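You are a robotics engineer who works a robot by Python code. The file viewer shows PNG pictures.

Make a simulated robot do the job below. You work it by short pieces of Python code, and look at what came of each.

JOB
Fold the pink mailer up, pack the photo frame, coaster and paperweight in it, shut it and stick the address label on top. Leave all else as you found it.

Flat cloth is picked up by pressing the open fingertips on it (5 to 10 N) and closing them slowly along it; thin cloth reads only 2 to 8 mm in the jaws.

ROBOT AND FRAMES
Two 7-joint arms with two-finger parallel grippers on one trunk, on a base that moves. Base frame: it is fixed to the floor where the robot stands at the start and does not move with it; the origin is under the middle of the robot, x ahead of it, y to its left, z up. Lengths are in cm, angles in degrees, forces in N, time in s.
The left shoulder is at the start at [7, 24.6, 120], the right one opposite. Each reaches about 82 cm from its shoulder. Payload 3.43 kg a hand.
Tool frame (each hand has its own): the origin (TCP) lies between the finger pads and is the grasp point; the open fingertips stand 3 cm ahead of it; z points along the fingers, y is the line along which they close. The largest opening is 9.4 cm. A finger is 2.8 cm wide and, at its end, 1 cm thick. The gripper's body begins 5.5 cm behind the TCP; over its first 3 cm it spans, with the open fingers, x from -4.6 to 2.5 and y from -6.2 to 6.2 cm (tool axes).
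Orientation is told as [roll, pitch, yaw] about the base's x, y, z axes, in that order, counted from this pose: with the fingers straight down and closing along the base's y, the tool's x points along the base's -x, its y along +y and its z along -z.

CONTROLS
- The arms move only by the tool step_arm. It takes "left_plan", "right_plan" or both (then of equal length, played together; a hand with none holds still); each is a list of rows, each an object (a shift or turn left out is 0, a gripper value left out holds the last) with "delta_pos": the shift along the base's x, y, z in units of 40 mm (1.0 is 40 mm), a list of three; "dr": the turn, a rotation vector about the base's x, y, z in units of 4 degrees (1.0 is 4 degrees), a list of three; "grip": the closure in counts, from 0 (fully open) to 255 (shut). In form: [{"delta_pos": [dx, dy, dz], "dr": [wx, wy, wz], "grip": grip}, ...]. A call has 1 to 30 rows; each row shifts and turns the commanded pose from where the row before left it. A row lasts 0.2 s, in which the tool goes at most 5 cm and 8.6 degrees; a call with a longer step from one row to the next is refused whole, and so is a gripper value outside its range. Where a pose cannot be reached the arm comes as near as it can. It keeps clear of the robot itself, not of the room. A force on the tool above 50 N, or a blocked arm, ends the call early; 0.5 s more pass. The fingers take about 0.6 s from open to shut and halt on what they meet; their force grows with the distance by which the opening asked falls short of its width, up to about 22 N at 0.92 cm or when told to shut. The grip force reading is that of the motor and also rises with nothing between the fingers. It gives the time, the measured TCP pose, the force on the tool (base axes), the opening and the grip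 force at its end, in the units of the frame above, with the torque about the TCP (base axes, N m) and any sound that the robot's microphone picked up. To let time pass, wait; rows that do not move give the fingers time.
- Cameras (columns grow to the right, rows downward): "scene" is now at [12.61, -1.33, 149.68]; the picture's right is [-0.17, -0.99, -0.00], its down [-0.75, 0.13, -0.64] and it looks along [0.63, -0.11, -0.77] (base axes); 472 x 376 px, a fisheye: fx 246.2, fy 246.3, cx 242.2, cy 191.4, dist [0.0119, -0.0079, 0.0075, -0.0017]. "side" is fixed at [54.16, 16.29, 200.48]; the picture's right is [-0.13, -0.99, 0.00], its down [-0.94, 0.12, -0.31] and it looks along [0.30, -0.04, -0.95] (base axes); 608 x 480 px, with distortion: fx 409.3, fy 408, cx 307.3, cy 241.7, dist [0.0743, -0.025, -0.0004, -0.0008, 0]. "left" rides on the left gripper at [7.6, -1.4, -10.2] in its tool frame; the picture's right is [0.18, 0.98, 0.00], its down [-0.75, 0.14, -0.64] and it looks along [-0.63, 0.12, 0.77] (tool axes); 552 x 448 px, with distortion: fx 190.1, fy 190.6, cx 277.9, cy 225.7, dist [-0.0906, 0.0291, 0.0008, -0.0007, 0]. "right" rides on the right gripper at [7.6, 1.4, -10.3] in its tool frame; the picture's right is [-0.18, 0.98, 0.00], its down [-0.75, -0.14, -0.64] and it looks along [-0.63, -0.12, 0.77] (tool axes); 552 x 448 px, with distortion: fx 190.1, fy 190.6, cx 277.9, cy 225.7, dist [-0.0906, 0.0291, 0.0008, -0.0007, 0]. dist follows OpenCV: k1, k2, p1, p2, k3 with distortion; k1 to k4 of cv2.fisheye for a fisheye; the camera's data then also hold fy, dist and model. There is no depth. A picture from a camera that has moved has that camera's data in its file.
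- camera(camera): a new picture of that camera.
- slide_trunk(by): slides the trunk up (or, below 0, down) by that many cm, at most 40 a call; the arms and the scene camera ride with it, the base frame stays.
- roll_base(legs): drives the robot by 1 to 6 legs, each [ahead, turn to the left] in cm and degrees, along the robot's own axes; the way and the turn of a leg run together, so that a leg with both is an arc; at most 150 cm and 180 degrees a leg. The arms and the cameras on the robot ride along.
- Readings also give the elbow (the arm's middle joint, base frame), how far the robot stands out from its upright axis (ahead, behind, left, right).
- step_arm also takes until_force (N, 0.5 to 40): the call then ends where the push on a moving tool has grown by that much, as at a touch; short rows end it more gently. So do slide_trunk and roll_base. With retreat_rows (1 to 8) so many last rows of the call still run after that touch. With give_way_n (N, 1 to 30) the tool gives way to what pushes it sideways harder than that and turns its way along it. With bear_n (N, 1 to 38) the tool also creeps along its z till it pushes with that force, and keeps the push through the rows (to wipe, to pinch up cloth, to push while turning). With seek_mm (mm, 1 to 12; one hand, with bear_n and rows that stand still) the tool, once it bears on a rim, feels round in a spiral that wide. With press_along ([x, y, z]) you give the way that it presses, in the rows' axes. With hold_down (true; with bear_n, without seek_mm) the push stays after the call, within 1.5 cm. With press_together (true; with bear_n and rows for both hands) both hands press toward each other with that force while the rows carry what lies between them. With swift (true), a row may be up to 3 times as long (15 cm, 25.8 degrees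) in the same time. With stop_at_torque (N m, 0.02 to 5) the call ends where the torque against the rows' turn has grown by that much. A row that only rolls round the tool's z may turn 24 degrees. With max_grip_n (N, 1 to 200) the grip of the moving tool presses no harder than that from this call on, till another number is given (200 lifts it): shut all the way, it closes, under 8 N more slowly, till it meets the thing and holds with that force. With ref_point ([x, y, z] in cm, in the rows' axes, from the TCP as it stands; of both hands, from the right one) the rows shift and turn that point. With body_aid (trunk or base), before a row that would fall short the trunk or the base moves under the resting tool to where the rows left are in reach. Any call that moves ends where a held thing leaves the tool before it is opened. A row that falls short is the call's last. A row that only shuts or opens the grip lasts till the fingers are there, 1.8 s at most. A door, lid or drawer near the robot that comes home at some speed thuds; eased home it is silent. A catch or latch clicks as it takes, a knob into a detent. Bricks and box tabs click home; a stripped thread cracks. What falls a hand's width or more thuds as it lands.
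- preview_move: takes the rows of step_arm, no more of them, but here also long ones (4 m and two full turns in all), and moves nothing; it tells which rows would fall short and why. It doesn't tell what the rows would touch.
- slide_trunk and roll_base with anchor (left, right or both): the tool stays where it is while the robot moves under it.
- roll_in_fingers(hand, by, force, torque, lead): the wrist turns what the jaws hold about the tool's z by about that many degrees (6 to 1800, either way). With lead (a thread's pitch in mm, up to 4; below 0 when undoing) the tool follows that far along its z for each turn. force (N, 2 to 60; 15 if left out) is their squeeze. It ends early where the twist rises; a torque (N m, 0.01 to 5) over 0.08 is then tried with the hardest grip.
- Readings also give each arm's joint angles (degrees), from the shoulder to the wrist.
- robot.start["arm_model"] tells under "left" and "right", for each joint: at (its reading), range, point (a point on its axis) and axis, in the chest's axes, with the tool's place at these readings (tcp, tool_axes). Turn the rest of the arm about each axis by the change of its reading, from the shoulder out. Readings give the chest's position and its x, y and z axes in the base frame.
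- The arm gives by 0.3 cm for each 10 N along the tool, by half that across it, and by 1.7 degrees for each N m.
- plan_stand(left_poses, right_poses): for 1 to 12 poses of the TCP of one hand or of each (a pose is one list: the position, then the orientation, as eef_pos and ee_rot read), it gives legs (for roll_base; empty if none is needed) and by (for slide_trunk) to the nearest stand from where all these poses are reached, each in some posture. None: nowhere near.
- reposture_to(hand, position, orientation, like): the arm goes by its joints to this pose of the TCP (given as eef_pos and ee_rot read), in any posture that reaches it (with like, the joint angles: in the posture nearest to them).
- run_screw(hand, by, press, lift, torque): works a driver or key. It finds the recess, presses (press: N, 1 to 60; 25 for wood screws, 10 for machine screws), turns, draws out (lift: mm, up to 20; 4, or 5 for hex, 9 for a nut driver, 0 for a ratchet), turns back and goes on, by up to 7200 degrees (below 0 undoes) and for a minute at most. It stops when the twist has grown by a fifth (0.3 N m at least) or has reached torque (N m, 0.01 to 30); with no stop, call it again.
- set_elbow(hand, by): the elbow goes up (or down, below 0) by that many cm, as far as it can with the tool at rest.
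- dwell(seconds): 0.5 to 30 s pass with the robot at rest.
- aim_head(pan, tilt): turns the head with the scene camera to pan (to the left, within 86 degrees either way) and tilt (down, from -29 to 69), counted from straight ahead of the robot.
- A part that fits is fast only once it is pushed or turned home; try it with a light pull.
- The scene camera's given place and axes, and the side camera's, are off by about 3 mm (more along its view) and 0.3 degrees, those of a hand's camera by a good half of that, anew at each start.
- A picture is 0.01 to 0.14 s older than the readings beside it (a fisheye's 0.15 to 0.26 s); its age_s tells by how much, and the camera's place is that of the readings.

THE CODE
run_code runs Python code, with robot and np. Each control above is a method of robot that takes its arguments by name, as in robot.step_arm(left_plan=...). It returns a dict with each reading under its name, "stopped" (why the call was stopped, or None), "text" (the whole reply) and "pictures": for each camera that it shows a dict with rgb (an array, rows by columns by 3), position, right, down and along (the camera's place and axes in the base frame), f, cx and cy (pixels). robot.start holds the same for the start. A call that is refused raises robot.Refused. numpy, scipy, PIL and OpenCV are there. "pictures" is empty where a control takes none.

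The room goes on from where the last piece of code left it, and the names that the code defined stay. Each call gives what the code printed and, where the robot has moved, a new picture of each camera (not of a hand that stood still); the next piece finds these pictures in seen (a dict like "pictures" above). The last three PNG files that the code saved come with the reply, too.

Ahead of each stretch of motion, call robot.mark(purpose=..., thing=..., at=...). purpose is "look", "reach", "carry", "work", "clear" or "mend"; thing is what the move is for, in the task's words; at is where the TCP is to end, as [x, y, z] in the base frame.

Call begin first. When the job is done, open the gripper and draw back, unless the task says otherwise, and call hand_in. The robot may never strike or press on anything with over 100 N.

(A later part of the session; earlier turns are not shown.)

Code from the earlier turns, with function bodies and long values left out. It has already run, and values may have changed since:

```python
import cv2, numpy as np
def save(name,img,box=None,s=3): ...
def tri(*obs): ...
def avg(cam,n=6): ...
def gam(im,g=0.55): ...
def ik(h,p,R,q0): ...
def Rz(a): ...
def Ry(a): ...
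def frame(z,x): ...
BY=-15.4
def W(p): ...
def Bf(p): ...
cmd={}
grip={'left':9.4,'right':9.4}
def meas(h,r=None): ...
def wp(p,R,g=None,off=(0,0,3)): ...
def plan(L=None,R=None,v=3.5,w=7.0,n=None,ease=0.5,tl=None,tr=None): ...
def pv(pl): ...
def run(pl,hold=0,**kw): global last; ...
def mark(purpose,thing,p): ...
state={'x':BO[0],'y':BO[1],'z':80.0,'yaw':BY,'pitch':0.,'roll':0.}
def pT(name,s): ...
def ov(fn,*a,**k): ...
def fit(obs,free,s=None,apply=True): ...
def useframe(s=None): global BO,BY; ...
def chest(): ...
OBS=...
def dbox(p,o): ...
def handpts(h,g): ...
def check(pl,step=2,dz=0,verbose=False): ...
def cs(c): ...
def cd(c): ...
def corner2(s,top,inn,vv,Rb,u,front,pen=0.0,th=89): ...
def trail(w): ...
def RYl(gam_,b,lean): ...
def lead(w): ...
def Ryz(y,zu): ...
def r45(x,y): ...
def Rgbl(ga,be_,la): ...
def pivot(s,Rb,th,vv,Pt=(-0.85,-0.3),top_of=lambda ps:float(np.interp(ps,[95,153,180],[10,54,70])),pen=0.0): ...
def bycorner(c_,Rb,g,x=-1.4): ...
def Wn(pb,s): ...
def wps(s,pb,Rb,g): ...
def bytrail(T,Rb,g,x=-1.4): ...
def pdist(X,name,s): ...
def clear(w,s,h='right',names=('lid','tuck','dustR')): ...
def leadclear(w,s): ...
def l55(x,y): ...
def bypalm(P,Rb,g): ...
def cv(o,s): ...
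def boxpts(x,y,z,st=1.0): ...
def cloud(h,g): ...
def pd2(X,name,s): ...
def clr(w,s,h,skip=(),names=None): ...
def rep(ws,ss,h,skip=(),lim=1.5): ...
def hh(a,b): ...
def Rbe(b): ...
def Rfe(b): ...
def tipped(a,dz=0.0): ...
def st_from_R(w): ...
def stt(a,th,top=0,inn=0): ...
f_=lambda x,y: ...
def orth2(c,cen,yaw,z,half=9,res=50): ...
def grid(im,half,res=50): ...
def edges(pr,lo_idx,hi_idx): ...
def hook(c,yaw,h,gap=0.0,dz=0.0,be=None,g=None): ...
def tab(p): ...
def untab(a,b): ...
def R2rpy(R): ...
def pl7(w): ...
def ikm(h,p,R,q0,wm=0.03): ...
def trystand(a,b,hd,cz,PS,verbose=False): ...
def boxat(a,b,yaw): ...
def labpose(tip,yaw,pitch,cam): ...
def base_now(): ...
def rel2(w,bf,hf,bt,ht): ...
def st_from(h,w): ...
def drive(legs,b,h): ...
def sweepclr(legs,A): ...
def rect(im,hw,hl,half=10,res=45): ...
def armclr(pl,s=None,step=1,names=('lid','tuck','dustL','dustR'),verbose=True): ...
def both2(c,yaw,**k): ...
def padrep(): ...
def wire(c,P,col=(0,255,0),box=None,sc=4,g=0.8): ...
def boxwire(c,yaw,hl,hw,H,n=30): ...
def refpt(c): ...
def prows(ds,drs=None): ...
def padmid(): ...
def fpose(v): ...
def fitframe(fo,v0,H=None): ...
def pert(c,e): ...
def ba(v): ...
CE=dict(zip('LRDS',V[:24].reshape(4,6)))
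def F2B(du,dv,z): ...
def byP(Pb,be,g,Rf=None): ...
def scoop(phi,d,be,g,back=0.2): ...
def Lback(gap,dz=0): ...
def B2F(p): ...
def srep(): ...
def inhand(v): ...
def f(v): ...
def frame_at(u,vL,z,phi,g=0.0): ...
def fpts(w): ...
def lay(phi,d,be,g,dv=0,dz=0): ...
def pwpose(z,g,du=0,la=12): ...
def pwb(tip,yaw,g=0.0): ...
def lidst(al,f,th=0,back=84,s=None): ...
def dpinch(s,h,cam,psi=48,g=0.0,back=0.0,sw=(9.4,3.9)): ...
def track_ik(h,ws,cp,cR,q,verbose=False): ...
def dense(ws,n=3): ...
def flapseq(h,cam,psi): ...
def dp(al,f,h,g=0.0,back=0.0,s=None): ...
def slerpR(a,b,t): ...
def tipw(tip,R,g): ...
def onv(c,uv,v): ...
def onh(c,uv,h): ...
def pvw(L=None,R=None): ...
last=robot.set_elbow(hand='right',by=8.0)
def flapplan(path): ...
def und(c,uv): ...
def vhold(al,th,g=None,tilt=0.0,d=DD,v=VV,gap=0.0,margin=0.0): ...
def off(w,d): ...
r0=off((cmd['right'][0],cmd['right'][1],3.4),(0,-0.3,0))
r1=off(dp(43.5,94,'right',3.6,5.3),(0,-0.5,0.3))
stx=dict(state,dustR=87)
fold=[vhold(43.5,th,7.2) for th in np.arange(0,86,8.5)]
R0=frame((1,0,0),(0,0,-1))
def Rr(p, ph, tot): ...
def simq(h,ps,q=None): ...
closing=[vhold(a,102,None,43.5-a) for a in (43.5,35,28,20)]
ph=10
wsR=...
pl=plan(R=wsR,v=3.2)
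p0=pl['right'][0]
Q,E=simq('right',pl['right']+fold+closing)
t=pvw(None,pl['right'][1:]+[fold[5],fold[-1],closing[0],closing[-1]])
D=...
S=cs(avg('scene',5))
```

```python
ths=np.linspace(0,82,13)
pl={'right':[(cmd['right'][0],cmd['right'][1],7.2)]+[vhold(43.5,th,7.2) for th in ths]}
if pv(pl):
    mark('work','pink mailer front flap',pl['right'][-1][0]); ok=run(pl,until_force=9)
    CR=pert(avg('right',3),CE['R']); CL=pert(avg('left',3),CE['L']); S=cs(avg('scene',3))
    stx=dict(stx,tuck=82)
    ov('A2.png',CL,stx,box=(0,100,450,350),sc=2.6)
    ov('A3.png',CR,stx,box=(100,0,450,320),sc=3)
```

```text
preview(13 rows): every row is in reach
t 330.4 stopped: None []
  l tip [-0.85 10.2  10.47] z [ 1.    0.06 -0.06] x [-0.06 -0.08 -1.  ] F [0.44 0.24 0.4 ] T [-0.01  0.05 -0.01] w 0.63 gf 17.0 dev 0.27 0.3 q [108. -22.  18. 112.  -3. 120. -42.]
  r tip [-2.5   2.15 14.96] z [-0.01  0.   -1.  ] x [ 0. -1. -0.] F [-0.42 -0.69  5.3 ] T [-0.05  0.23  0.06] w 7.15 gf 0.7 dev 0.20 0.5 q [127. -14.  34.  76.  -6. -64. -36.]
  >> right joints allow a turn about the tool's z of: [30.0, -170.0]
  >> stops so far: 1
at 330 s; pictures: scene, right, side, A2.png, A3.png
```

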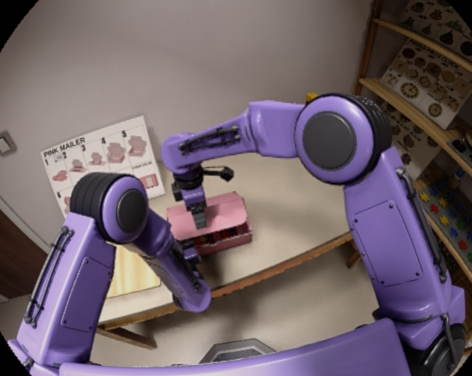

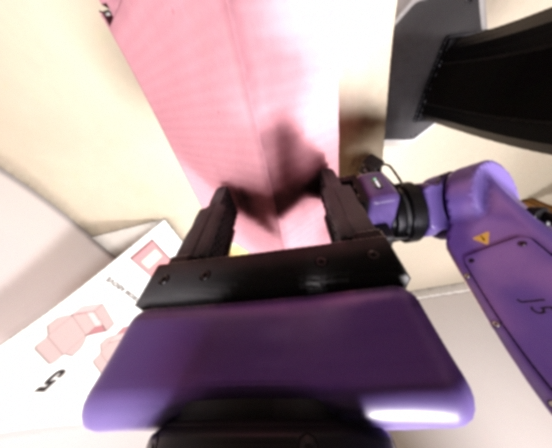

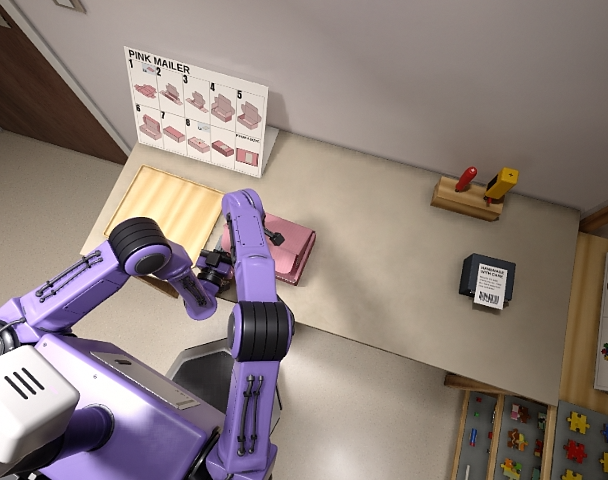

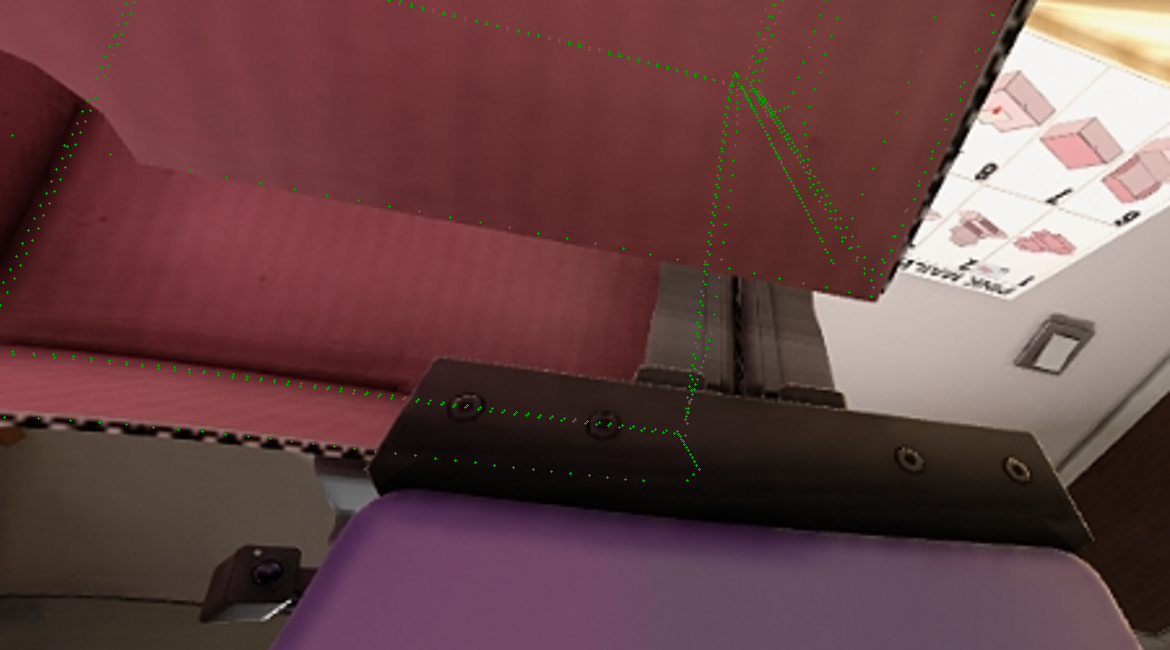

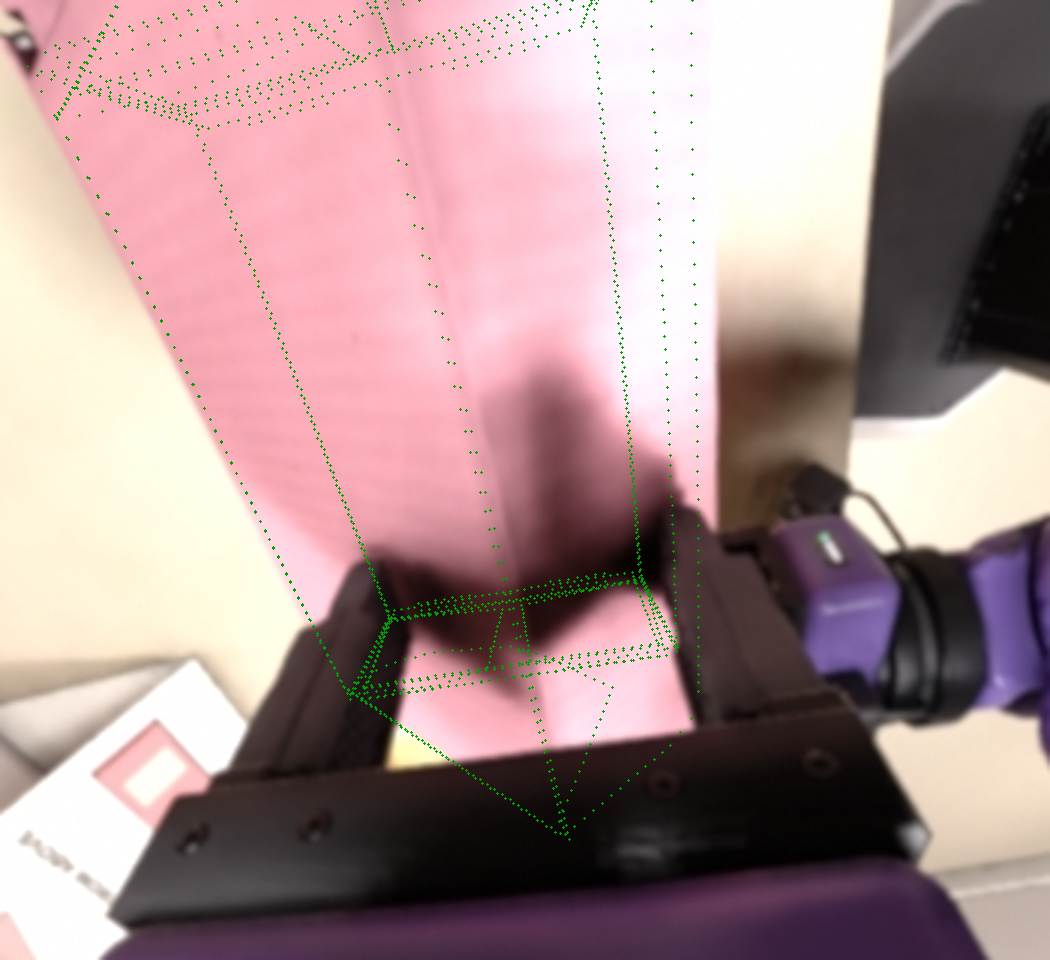

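```python
stx=lidst(42.8,87,80); stx['dustL']=96
Rv90L=Rgbl(90,0,0)
l0=off((cmd['left'][0],cmd['left'][1],3.4),(0,0.3,-0.15))
l1=off(dp(43.5,94,'left',3.6,5.5),(0,0.6,-0.35))
grip['left']=0.66
wr=(cmd['right'][0],cmd['right'][1],7.2)
for ph in (0,-10,-20,-28):
    wsL=[l0,l1,wp((-7.6,15.5,11.8),Rr(14,ph*0.7,-10),3.0),wp((-7.0,19,14.5),Rr(50,ph,-45),1.5),wp((-5,19.5,16),Rr(82,-90*0+ph,-85),0.0)]
    pl=plan(L=wsL,v=3.2); Q,E=simq('left',pl['left'])
    print(ph,len(pl['left']),'maxerr',E.max().round(2),'max step',np.abs(np.diff(Q,axis=0)).max(0).round(0)); print(Q[::4].round(0),Q[-1].round(0))
    print([round(float(min(v for k,v in clr(w,dict(stx,dustL=88),'left').items())),1) for w in pl['left']]); print([round(float(hh(w,wr)),1) for w in pl['left']][::2])
```

```text
0 22 maxerr 1.72 max step [ 7.  6.  3.  6.  9. 17.  5.]
[[108. -21.  19. 112.  -3. 120. -43.]
 [106. -21.  22. 120. -12. 135. -52.]
 [123.  -3.  20. 141. -10. 107. -60.]
 [149.  -3.  16. 142.  21.  46. -67.]
 [158.  -7.   7. 135.  27.   2. -74.]
 [155. -11.   3. 122.  23. -26. -74.]] [154. -11.   3. 120.  23. -31. -74.]
[0.1, 0.1, 0.6, 0.7, 0.9, 1.2, 2.6, 3.3, 3.9, 4.5, 5.1, 5.7, 6.2, 6.6, 6.8, 7.1, 7.3, 7.4, 7.6, 7.6, 7.6, 7.5]
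[3.3, 3.9, 6.2, 10.0, 11.2, 10.1, 8.7, 7.8, 7.1, 6.3, 5.7]
-10 21 maxerr 2.52 max step [ 8.  5.  3.  8.  6. 19.  6.]
[[108. -21.  19. 112.  -3. 120. -43.]
 [107. -21.  21. 121. -13. 134. -50.]
 [127.  -7.  13. 142. -16.  98. -45.]
 [153.  -8.   9. 142.   1.  32. -42.]
 [157.   0.   6. 132.  -7.  -5. -47.]
 [153.   2.   8. 120.  -7. -30. -51.]] [153.   2.   8. 120.  -7. -30. -51.]
[0.1, 0.1, 0.6, 0.8, 0.9, 1.5, 3.0, 3.6, 4.3, 4.9, 5.5, 6.0, 6.5, 6.8, 7.1, 7.3, 7.5, 7.6, 7.7, 7.6, 7.5]
[3.3, 4.0, 6.5, 10.3, 11.9, 10.6, 9.0, 8.3, 7.4, 6.4, 5.7]
-20 22 maxerr 2.55 max step [ 7.  6.  5.  7.  7. 19.  7.]
[[108. -21.  19. 112.  -3. 120. -43.]
 [106. -21.  21. 120. -13. 135. -51.]
 [123.  -9.   8. 142. -29. 107. -36.]
 [149.  -4.   4. 142. -22.  42. -27.]
 [157.   6.   4. 135. -26.   1. -32.]
 [153.  11.  10. 122. -23. -29. -37.]] [151.  12.  11. 120. -23. -33. -38.]
[0.1, 0.1, 0.6, 0.7, 0.8, 1.0, 2.4, 3.3, 3.9, 4.5, 5.2, 5.7, 6.2, 6.6, 6.9, 7.2, 7.4, 7.6, 7.7, 7.7, 7.7, 7.5]
[3.3, 3.9, 6.2, 9.6, 11.4, 11.9, 10.4, 9.3, 8.4, 7.3, 6.3]
-28 23 maxerr 2.12 max step [ 7. 10.  6.  6.  9. 17.  8.]
[[108. -21.  19. 112.  -3. 120. -43.]
 [106. -21.  22. 120. -13. 136. -51.]
 [119. -12.   5. 140. -39. 117. -31.]
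 [143. -14.  -3. 142. -43.  61.  -8.]
 [156.   5.   1. 137. -58.  11.  -0.]
 [151.  25.  14. 124. -46. -33. -16.]] [148.  25.  18. 120. -41. -42. -21.]
[0.1, 0.1, 0.6, 0.7, 0.8, 0.9, 1.6, 2.9, 3.5, 4.1, 4.7, 5.3, 5.9, 6.4, 6.8, 7.1, 7.3, 7.5, 7.6, 7.7, 7.7, 7.7, 7.5]
[3.3, 3.8, 6.1, 8.7, 10.8, 12.2, 11.7, 10.2, 9.2, 8.1, 7.0, 6.1]
at 330 s; pictures: none, as the robot has not moved
```

```python
ph=-14
wsL=[l0,l1,wp((-6.3,15.8,11.0),Rr(10,-6,-8),3.0),wp((-0.5,19.5,11.8),Rr(42,ph,-40),1.5),wp((0.0,20.5,14),Rr(80,ph,-80),0.0)]
pl=plan(L=wsL,v=3.2)
pl['left']=[pl['left'][0],l0]+[(p,R,3.4 if i<4 else g) for i,(p,R,g) in enumerate(pl['left'][2:])]
Q,E=simq('left',pl['left'])
print(len(pl['left']),'maxerr',E.max().round(2),'max step',np.abs(np.diff(Q,axis=0)).max(0).round(0)); print(Q[::4].round(0),Q[-1].round(0))
cc=[round(float(min(v for k,v in clr(w,dict(stx,dustL=88),'left').items())),1) for w in pl['left']]; print(cc); print([round(float(hh(w,wr)),1) for w in pl['left']][::2])
check(pl)
if pv(pl) and E.max()<0.5 and min(cc[2:])>0.5:
    mark('clear','pink mailer side flap',wsL[-1][0]); run(pl)
    CR=pert(avg('right',3),CE['R']); CL=pert(avg('left',3),CE['L']); S=cs(avg('scene',3))
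    stx['dustL']=87
    ov('A2.png',CL,stx,box=(100,0,450,320),sc=3)
    ov('A3.png',CR,stx,box=(100,0,450,320),sc=3)
```

```text
21 maxerr 0.0 max step [ 6.  5.  5.  8.  6. 15.  5.]
[[108. -21.  19. 112.  -3. 120. -43.]
 [106. -21.  21. 120. -13. 136. -51.]
 [123.  -4.   9. 136. -22.  96. -45.]
 [141.   2.   3. 132. -14.  39. -42.]
 [146.   6.   4. 120. -17.  -4. -42.]
 [144.   7.   7. 110. -14. -30. -44.]] [144.   7.   7. 110. -14. -30. -44.]
[0.1, 0.5, 0.6, 0.7, 0.9, 2.0, 2.9, 3.4, 4.2, 5.1, 5.8, 6.3, 6.7, 7.0, 7.2, 7.2, 7.2, 7.1, 7.1, 7.1, 7.1]
[3.3, 3.8, 6.3, 10.9, 10.5, 9.0, 8.4, 7.9, 7.4, 6.9, 6.5]
left ikerr 0.0 q [144.   8.   8. 110. -16. -30. -43.] q4 110.0 136.0 {'table': 1.2, 'tray': 7.1}
preview(20 rows): every row is in reach
t 334.9 stopped: None []
  l tip [ 0.18 20.63 14.  ] z [ 0.16 -0.04 -0.99] x [-0.17  0.98 -0.07] F [0.67 0.03 0.3 ] T [-0.02 -0.01 -0.01] w 0.03 gf 12.5 dev 0.24 0.3 q [145.   4.   5. 110.  -5. -30. -51.]
  r tip [-2.45  2.06 14.96] z [-0.01  0.   -1.  ] x [ 0. -1. -0.] F [-2.03  0.36  2.9 ] T [0.01 0.11 0.02] w 7.16 gf 1.3 dev 0.19 0.4 q [127. -14.  34.  76.  -6. -64. -36.]
  >> left joints allow a turn about the tool's z of: [170.0, -120.0]
  >> stops so far: 1
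at 335 s; pictures: scene, left, side, A2.png, A3.png
```

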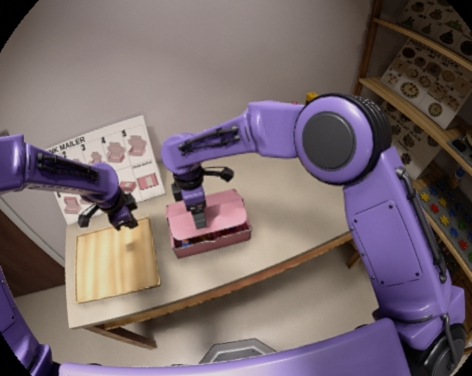

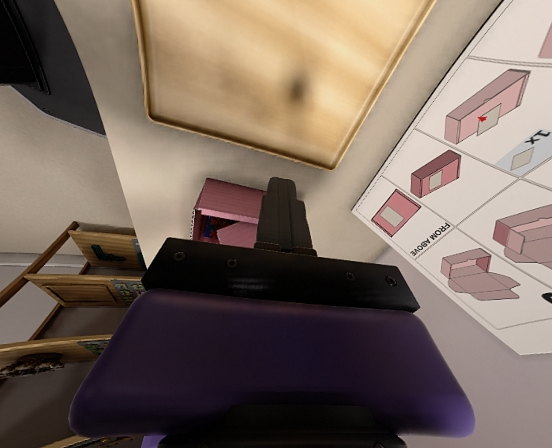

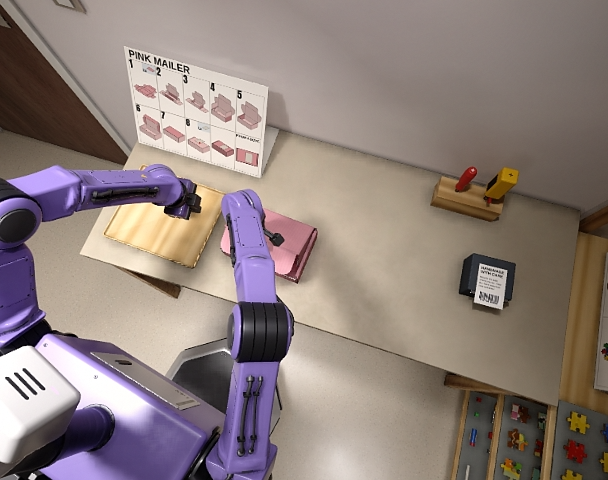

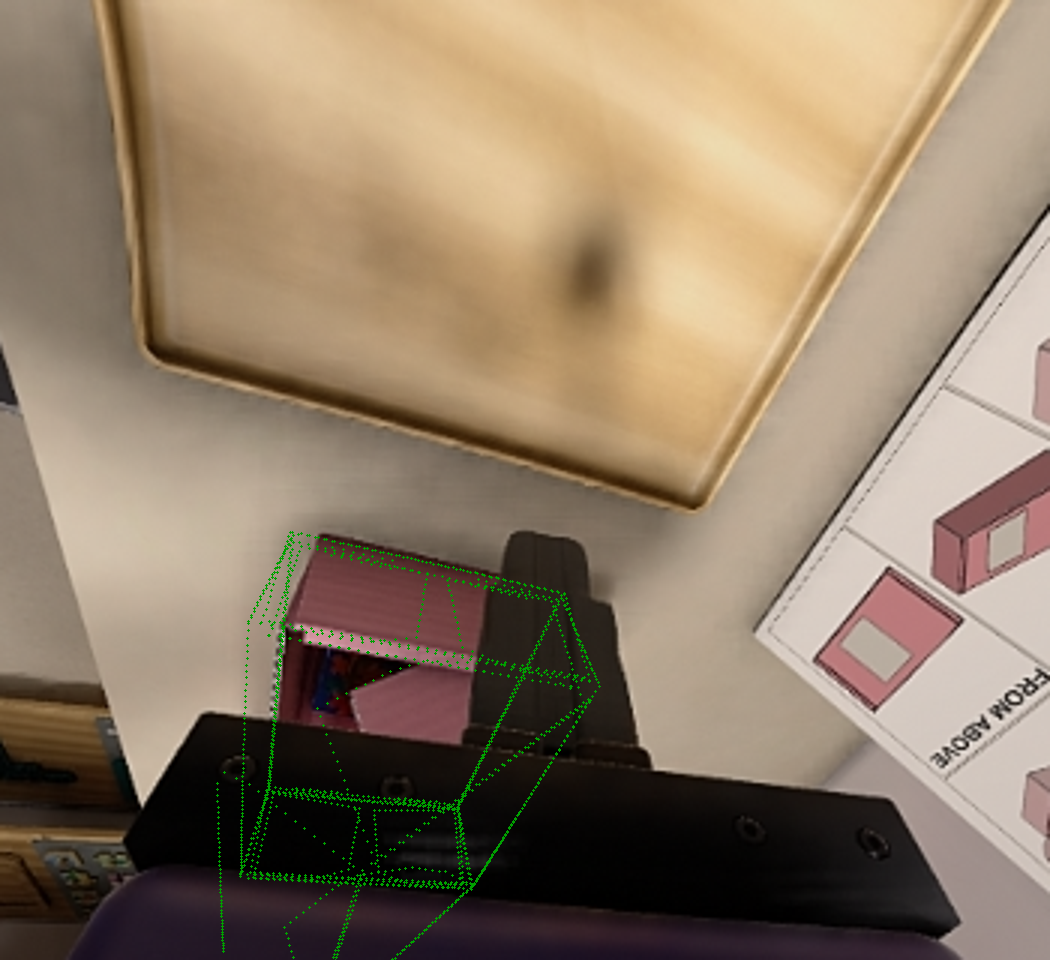

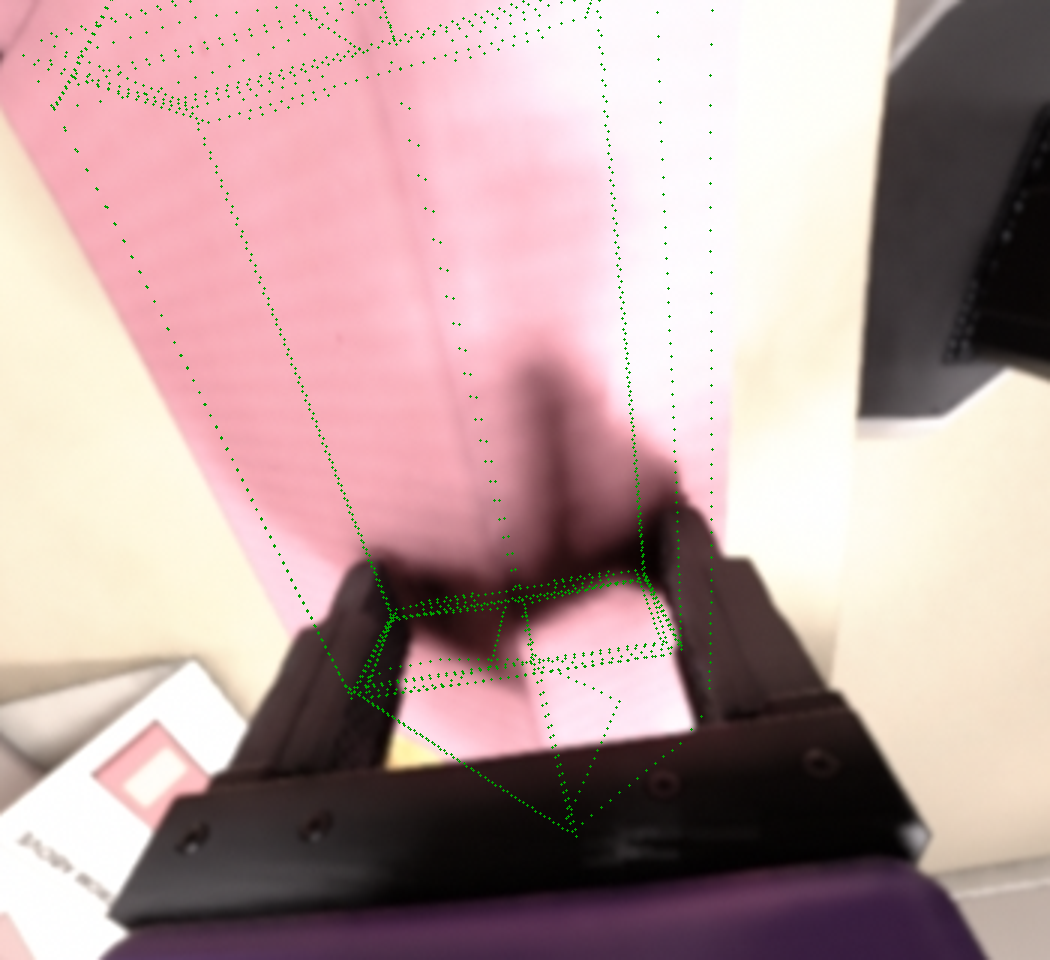

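```python
D=cd(avg('side',5)); S=cs(avg('scene',5)); CL=pert(avg('left',5),CE['L'])
save('A1.png',gam(D['rgb'],0.7),(215,195,330,295),9)
save('A2.png',gam(S['rgb'],0.7),(160,180,265,270),10)
save('A3.png',gam(CL['rgb'],0.6),(180,165,280,255),10)
```

```text
at 335 s; pictures: A1.png, A2.png, A3.png
```

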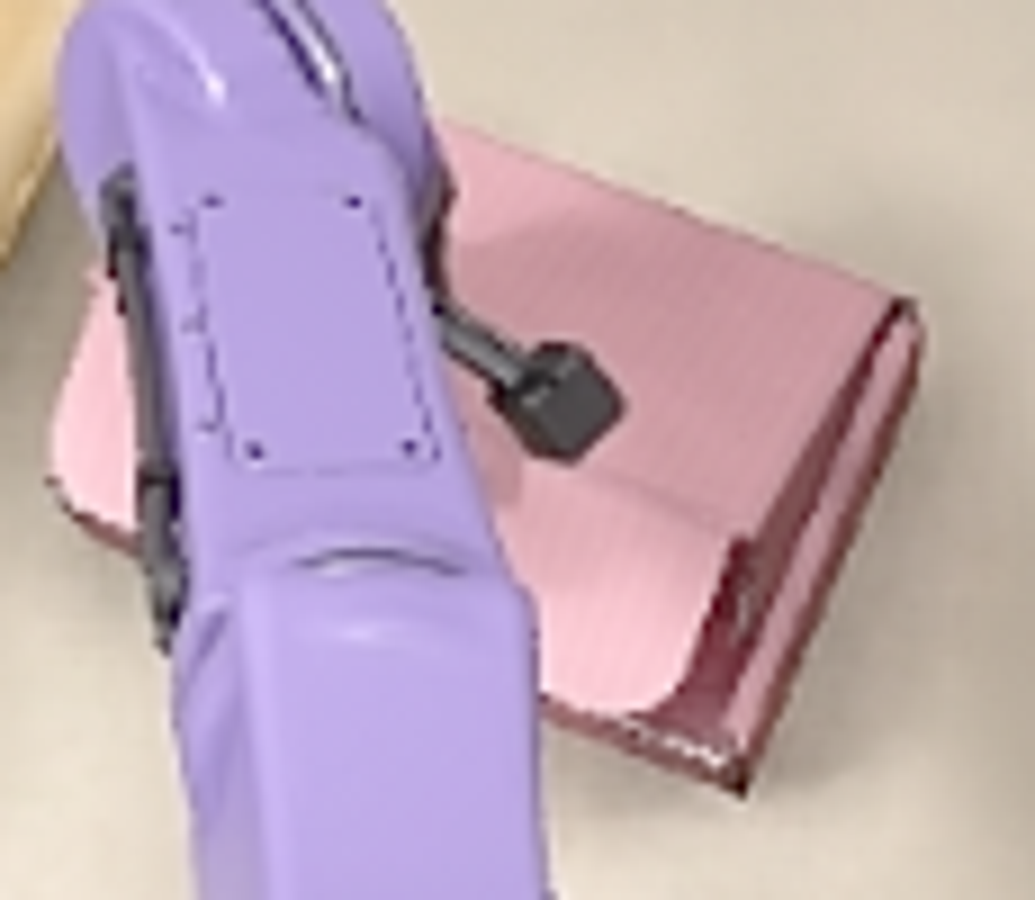

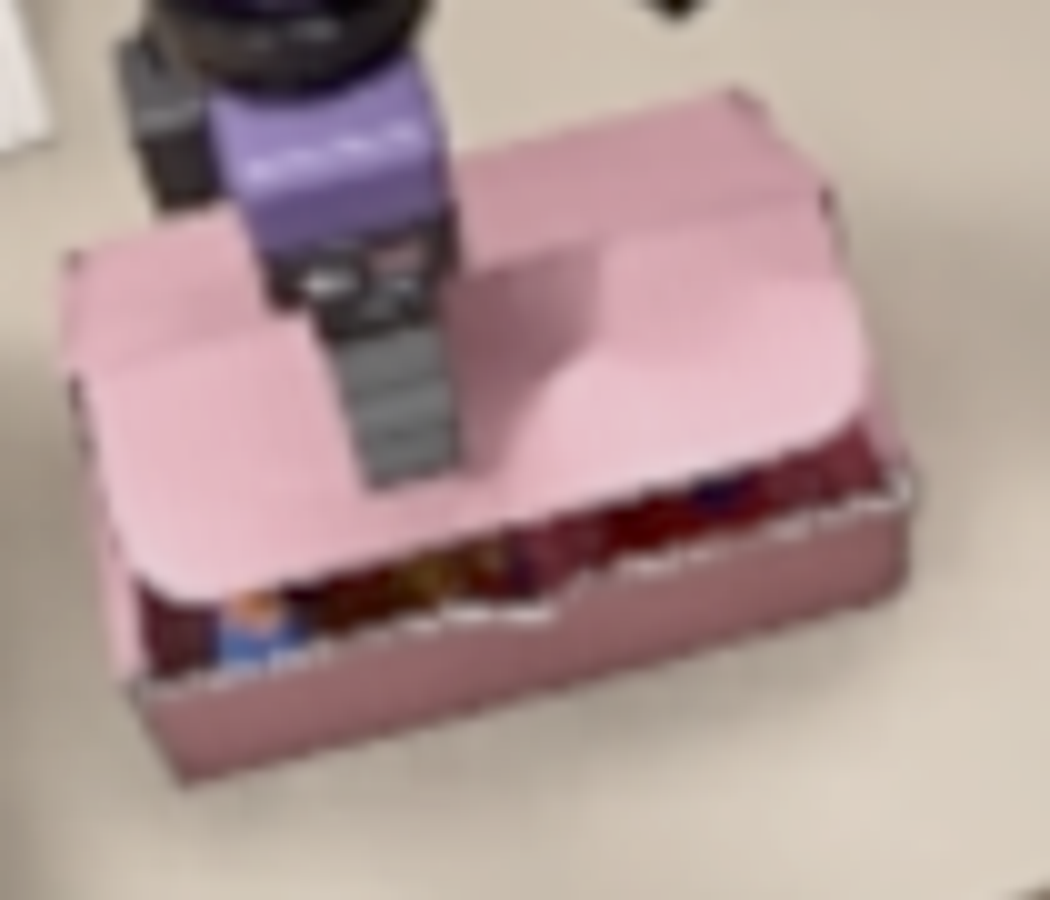

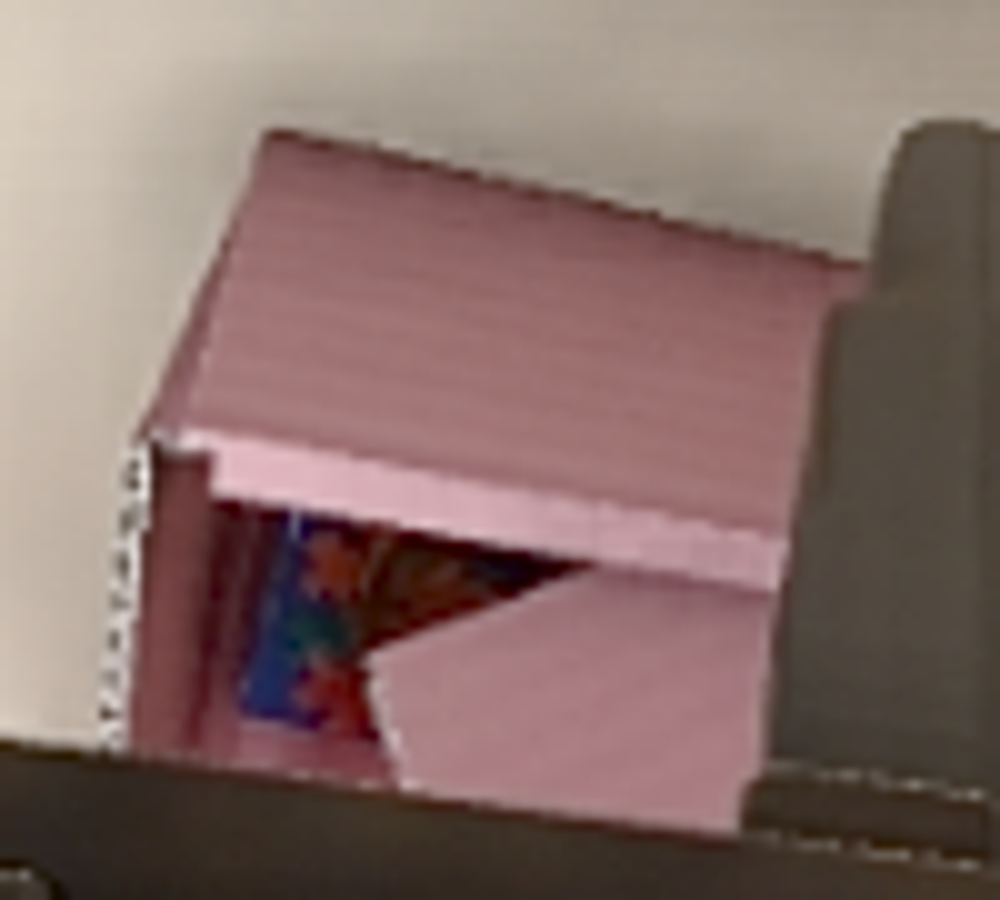

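```python
fd=cv((215,195),9); fs=cv((160,180),10); fl=cv((180,165),10)
obs=[(D,'lid',(29.75,-10.7),fd(752,538)),(D,'lid',(29.75,10.7),fd(88,275)),(D,'lid',(14.85,-10.7),fd(893,292)),(D,'front',(-7.55,-12.0),fd(745,797)),(D,'front',(-14.75,11.8),fd(50,482)),(D,'front',(-14.75,-11.8),fd(735,765)),
(D,'tuck',(36.5,-7.0),fd(590,712)),
(S,'front',(-7.55,12.0),fs(185,785)),(S,'front',(-7.55,-12.0),fs(905,590)),(S,'front',(-14.75,11.8),fs(130,695)),(S,'front',(-14.75,-11.8),fs(912,488)),
(S,'lid',(29.75,10.7),fs(65,372)),(S,'lid',(29.75,-10.7),fs(830,188)),(S,'lid',(14.85,10.7),fs(82,252)),(S,'lid',(14.85,-10.7),fs(728,92)),(S,'tuck',(36.5,8.0),fs(205,600)),(S,'tuck',(36.5,-8.0),fs(800,447)),
(CL,'base',(-7.6,12.2),fl(268,130)),(CL,'front',(-14.75,11.8),fl(145,435)),(CL,'dustL',(26.9,17),fl(368,657))]
s1=fit(obs,['x','y','yaw','lid','tuck'],stx,apply=False)
print('shift',Bf(np.array([s1['x'],s1['y'],80])),'alpha',180-s1['back']-s1['lid'])
ov('A1.png',D,s1,box=(215,195,330,295),sc=9); ov('A2.png',CL,s1,box=(180,165,280,255),sc=10); ov('A3.png',CR,s1,box=(100,0,450,320),sc=3)
m=meas('right'); wr=(m[0],m[1],7.16); print({k:round(float(v),2) for k,v in clr(wr,s1,'right').items() if v<2})
```

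```text
{'x': np.float64(92.4), 'y': np.float64(21.69), 'yaw': np.float64(-29.46), 'lid': np.float64(58.26), 'tuck': np.float64(66.69)} res [0.2 0.5 0.1 0.8 1.  0.6 3.4 1.6 0.1 0.5 0.6 0.8 0.4 0.5 0.8 1.5 0.6 0.4 0.8 1.1]
shift [ 1.33 -0.29  0.  ] alpha 37.74117934539644
{'F:lid': 0.56, 'F:tuck': 0.39}
at 335 s; pictures: A1.png, A2.png, A3.png
```

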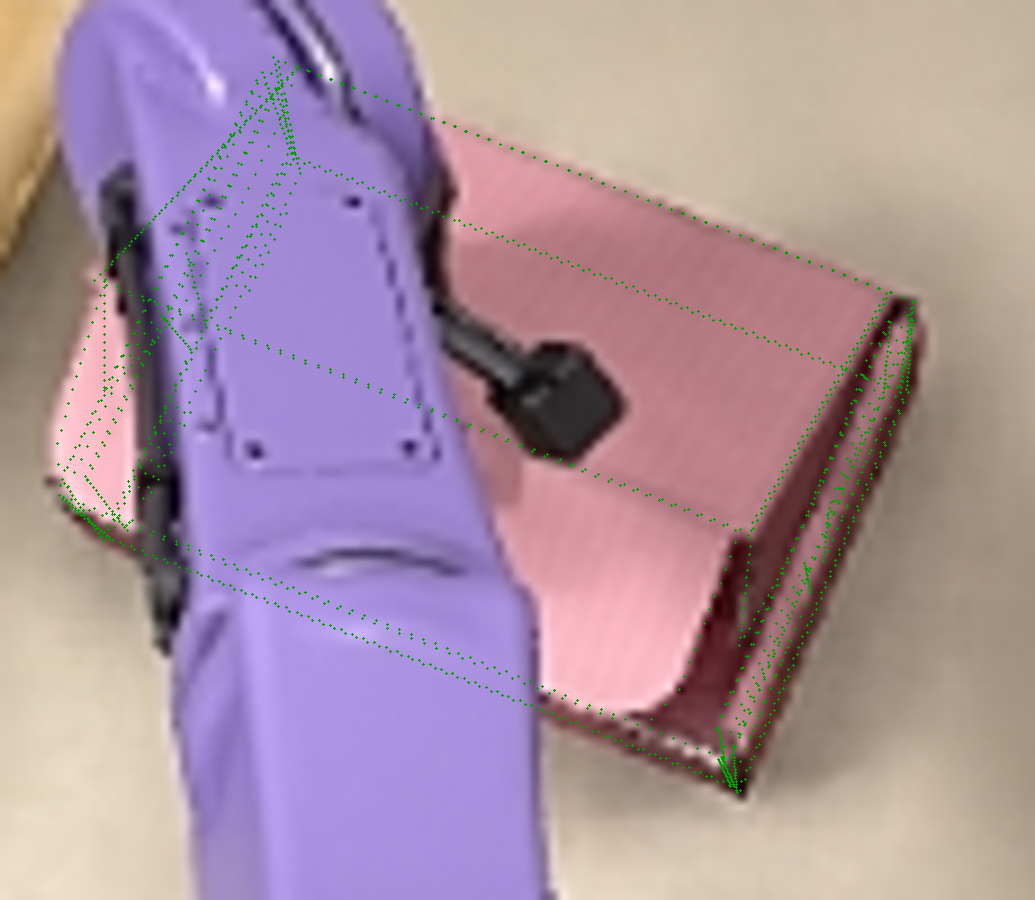

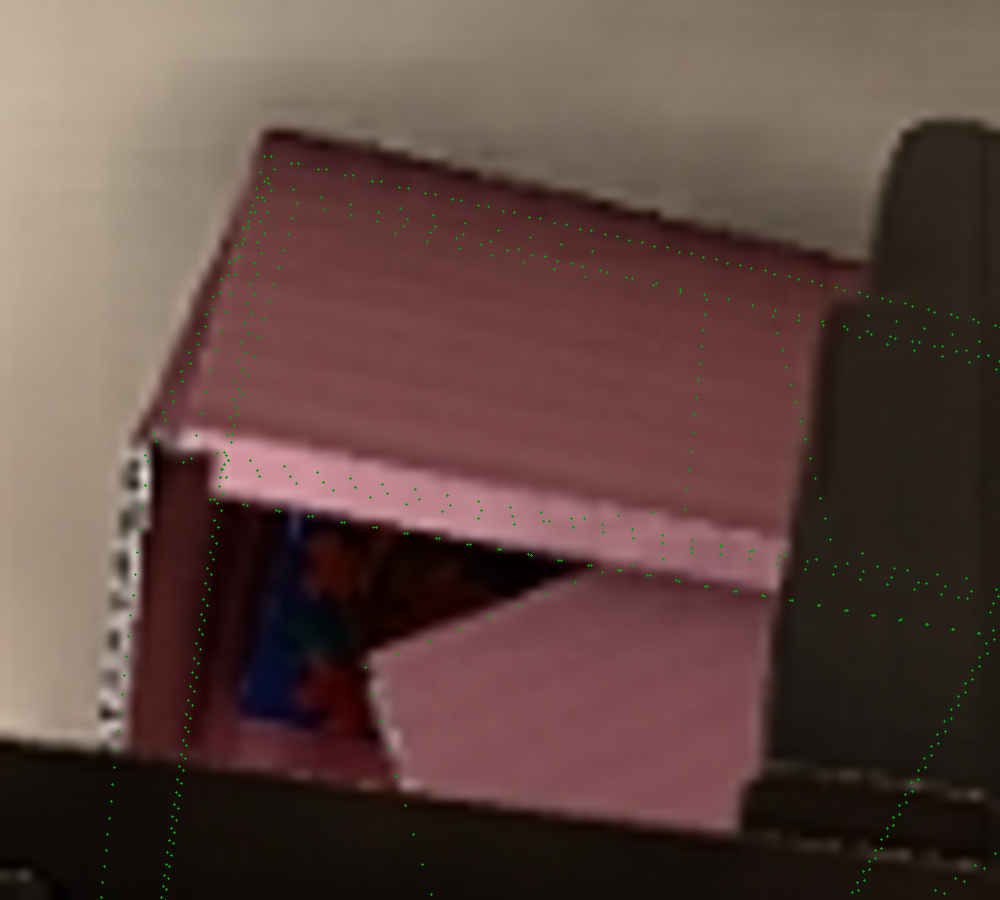

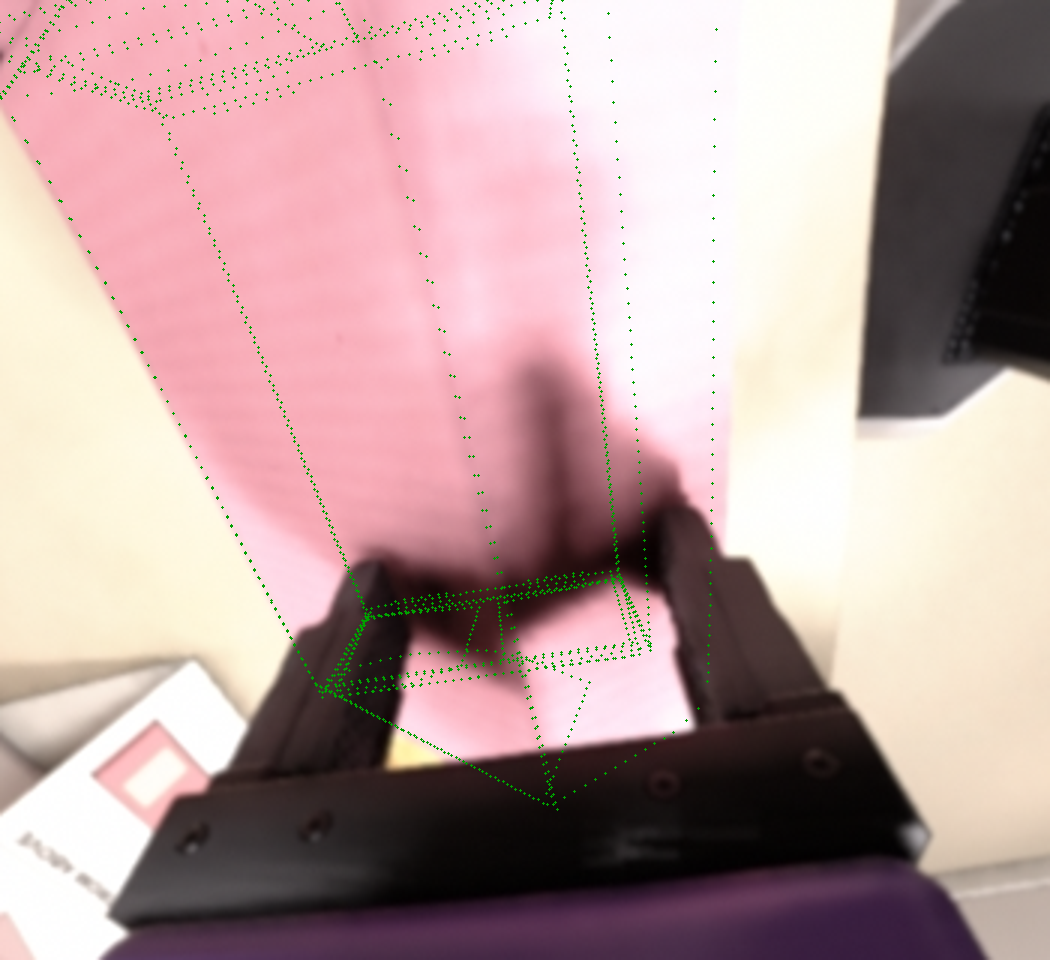

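```python
state.update(s1); state['lid']=57.2; state['tuck']=66.0; useframe()
m=meas('right'); wr=(m[0],m[1],7.16); print({k:round(float(v),2) for k,v in clr(wr,state,'right').items() if v<2})
Pf=m[0]+m[1]@np.array([0,3.58,3]); R_,t_=pT('tuck',state); print('contact on tuck',R_.T@(Pf-t_), Bf(m[0]+3*m[1][:,2]))
RB=Rgbl(90,0,22); print(RB.T)
RLc=Rz(BY).T@cmd['left'][1]
wsL=[wp((7.5,16.5,13),slerpR(RLc,RB,0.6),0.0),wp((12.2,9.5,9.5),RB,0.0),wp((10.0,5.5,4.8),RB,0.0)]
wsL[1]=wp((11.2,9.5,9.5),RB,0.0)
grip['left']=0.0
pl=plan(L=wsL,v=3.0); rep(pl['left'],state,'left',lim=2.5)
print([round(float(hh(w,wr)),1) for w in pl['left']]); check(pl); pv(pl)
```

```text
{'F:lid': 0.34, 'F:tuck': 0.15}
contact on tuck [34.16  2.26 -0.26] [-3.8   2.31 14.96]
[[-0.    0.93 -0.37]
 [ 1.    0.    0.  ]
 [ 0.   -0.37 -0.93]]
  tip [-1.5 20.8 14. ] g 0.0 {}
  tip [ 0.5 20.4 14. ] g 0.0 {}
  tip [ 3.2 19.6 13.8] g 0.0 {}
  tip [ 5.9 18.3 13.4] g 0.0 {}
  tip [ 7.8 16.  12.9] g 0.0 {}
  tip [ 9.4 12.9 11.7] g 0.0 {}
  tip [10.9 10.2 10.1] g 0.0 {}
  tip [11.4  8.3  8.3] g 0.0 {'F:back': 2.0, 'F:lid': 2.0, 'F:dustL': 2.4}
  tip [10.8  6.6  6.3] g 0.0 {'F:back': 1.3, 'F:lid': 1.3, 'F:dustL': 2.2}
  tip [10.   5.5  4.8] g 0.0 {'F:back': 0.3, 'B:lid': 1.4, 'F:lid': 0.3, 'B:dustL': 1.4, 'F:dustL': 2.3}
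[6.4, 6.4, 6.7, 7.7, 8.4, 7.9, 8.3, 8.3, 7.3, 6.1]
left ikerr 0.0 q [101.   4.  26.  51.   9. -56. -63.] q4 50.0 110.0 {'table': 4.3, 'card': 0.4}
preview(9 rows): every row is in reach
at 335 s; pictures: scene, side
```

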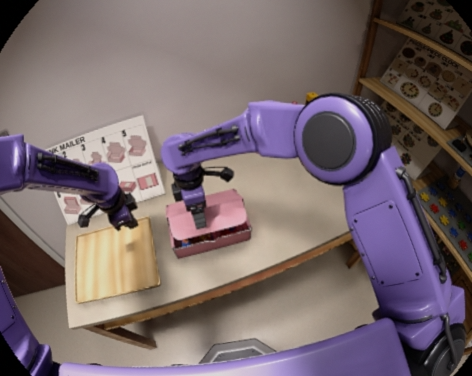

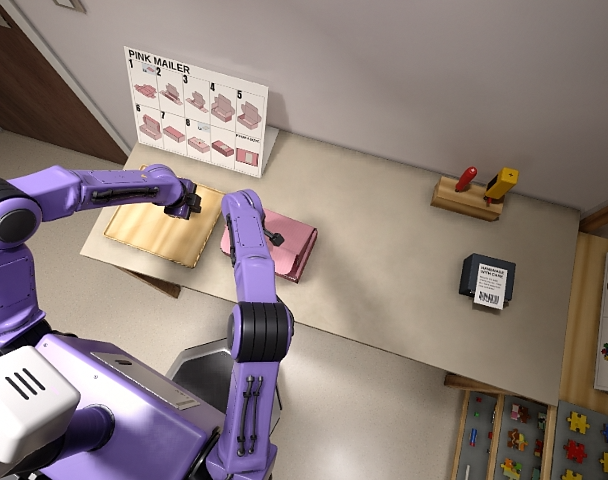

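```python
print(OBS['card'])
print('bottom right',onh(D,(261.5,177),0),'bottom left',onh(D,(139,144),0))
X,e=tri((D,(268.5,86)),(S,(141.5,115))); print('top right',Bf(X),e)
for w in pl['left']:
    H=handpts('left',0.0); X=H[:,:3]@w[1].T+w[0]; d=dbox(X,OBS['card'])-H[:,3]; i=d.argmin(); print(round(d[i],1),Bf(X[i]).round(1),H[i])
```

```text
(array([126,  43,  95]), -23.5, array([ 3, 22, 15]))
bottom right [20.48 12.26 -0.  ] bottom left [16.11 54.22  0.  ]
top right [35.45 13.94 25.72] [0.12032977580270092, 0.08631806279760196]
15.2 [ 2.1 19.6 23.3] [-2.5  4.8 -5.5  0. ]
13.0 [ 4.3 19.4 23.3] [-2.5  4.8 -5.5  0. ]
10.2 [ 7.1 19.  23. ] [-2.5  4.8 -5.5  0. ]
7.4 [ 9.6 22.9 21.6] [ 2.5  4.8 -5.5  0. ]
5.4 [11.8 21.  20.7] [ 2.5  4.8 -5.5  0. ]
3.7 [13.8 18.2 19.1] [ 2.5  4.8 -5.5  0. ]
2.1 [15.5 17.2 21.3] [  2.5   4.8 -10.    0. ]
1.6 [16.2 15.5 19.4] [  2.5   4.8 -10.    0. ]
2.4 [15.6 13.8 17.5] [  2.5   4.8 -10.    0. ]
3.3 [14.8 12.7 15.9] [  2.5   4.8 -10.    0. ]
at 335 s; pictures: none, as the robot has not moved
```

```python
OBS['card']=(np.r_[W(np.array([27.0,33.5,0]))[:2],93],-23.5,np.array([6,22,13]))
mark('reach','pink mailer back wall',wsL[-1][0]); run(pl)
CL=pert(avg('left',4),CE['L']); ov('A1.png',CL,state,box=(100,60,400,280),sc=3.6)
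```

```text
t 337.2 stopped: None []
  l tip [9.96 5.37 4.71] z [-0.   -0.37 -0.93] x [-0.    0.93 -0.37] F [-0.08 -0.27 -0.3 ] T [ 0.01 -0.02  0.02] w 0.03 gf 12.6 dev 0.16 0.2 q [100.   5.  27.  50.   7. -56. -62.]
  r tip [-3.8   2.31 14.96] z [-0.01  0.   -1.  ] x [ 0.01 -1.   -0.  ] F [-1.88  0.08  1.6 ] T [-0.05  0.09  0.  ] w 7.16 gf 0.6 dev 0.19 0.4 q [127. -14.  34.  76.  -6. -64. -36.]
  >> left joints allow a turn about the tool's z of: [130.0, -250.0]
  >> stops so far: 1
at 337 s; pictures: scene, left, side, A1.png
```

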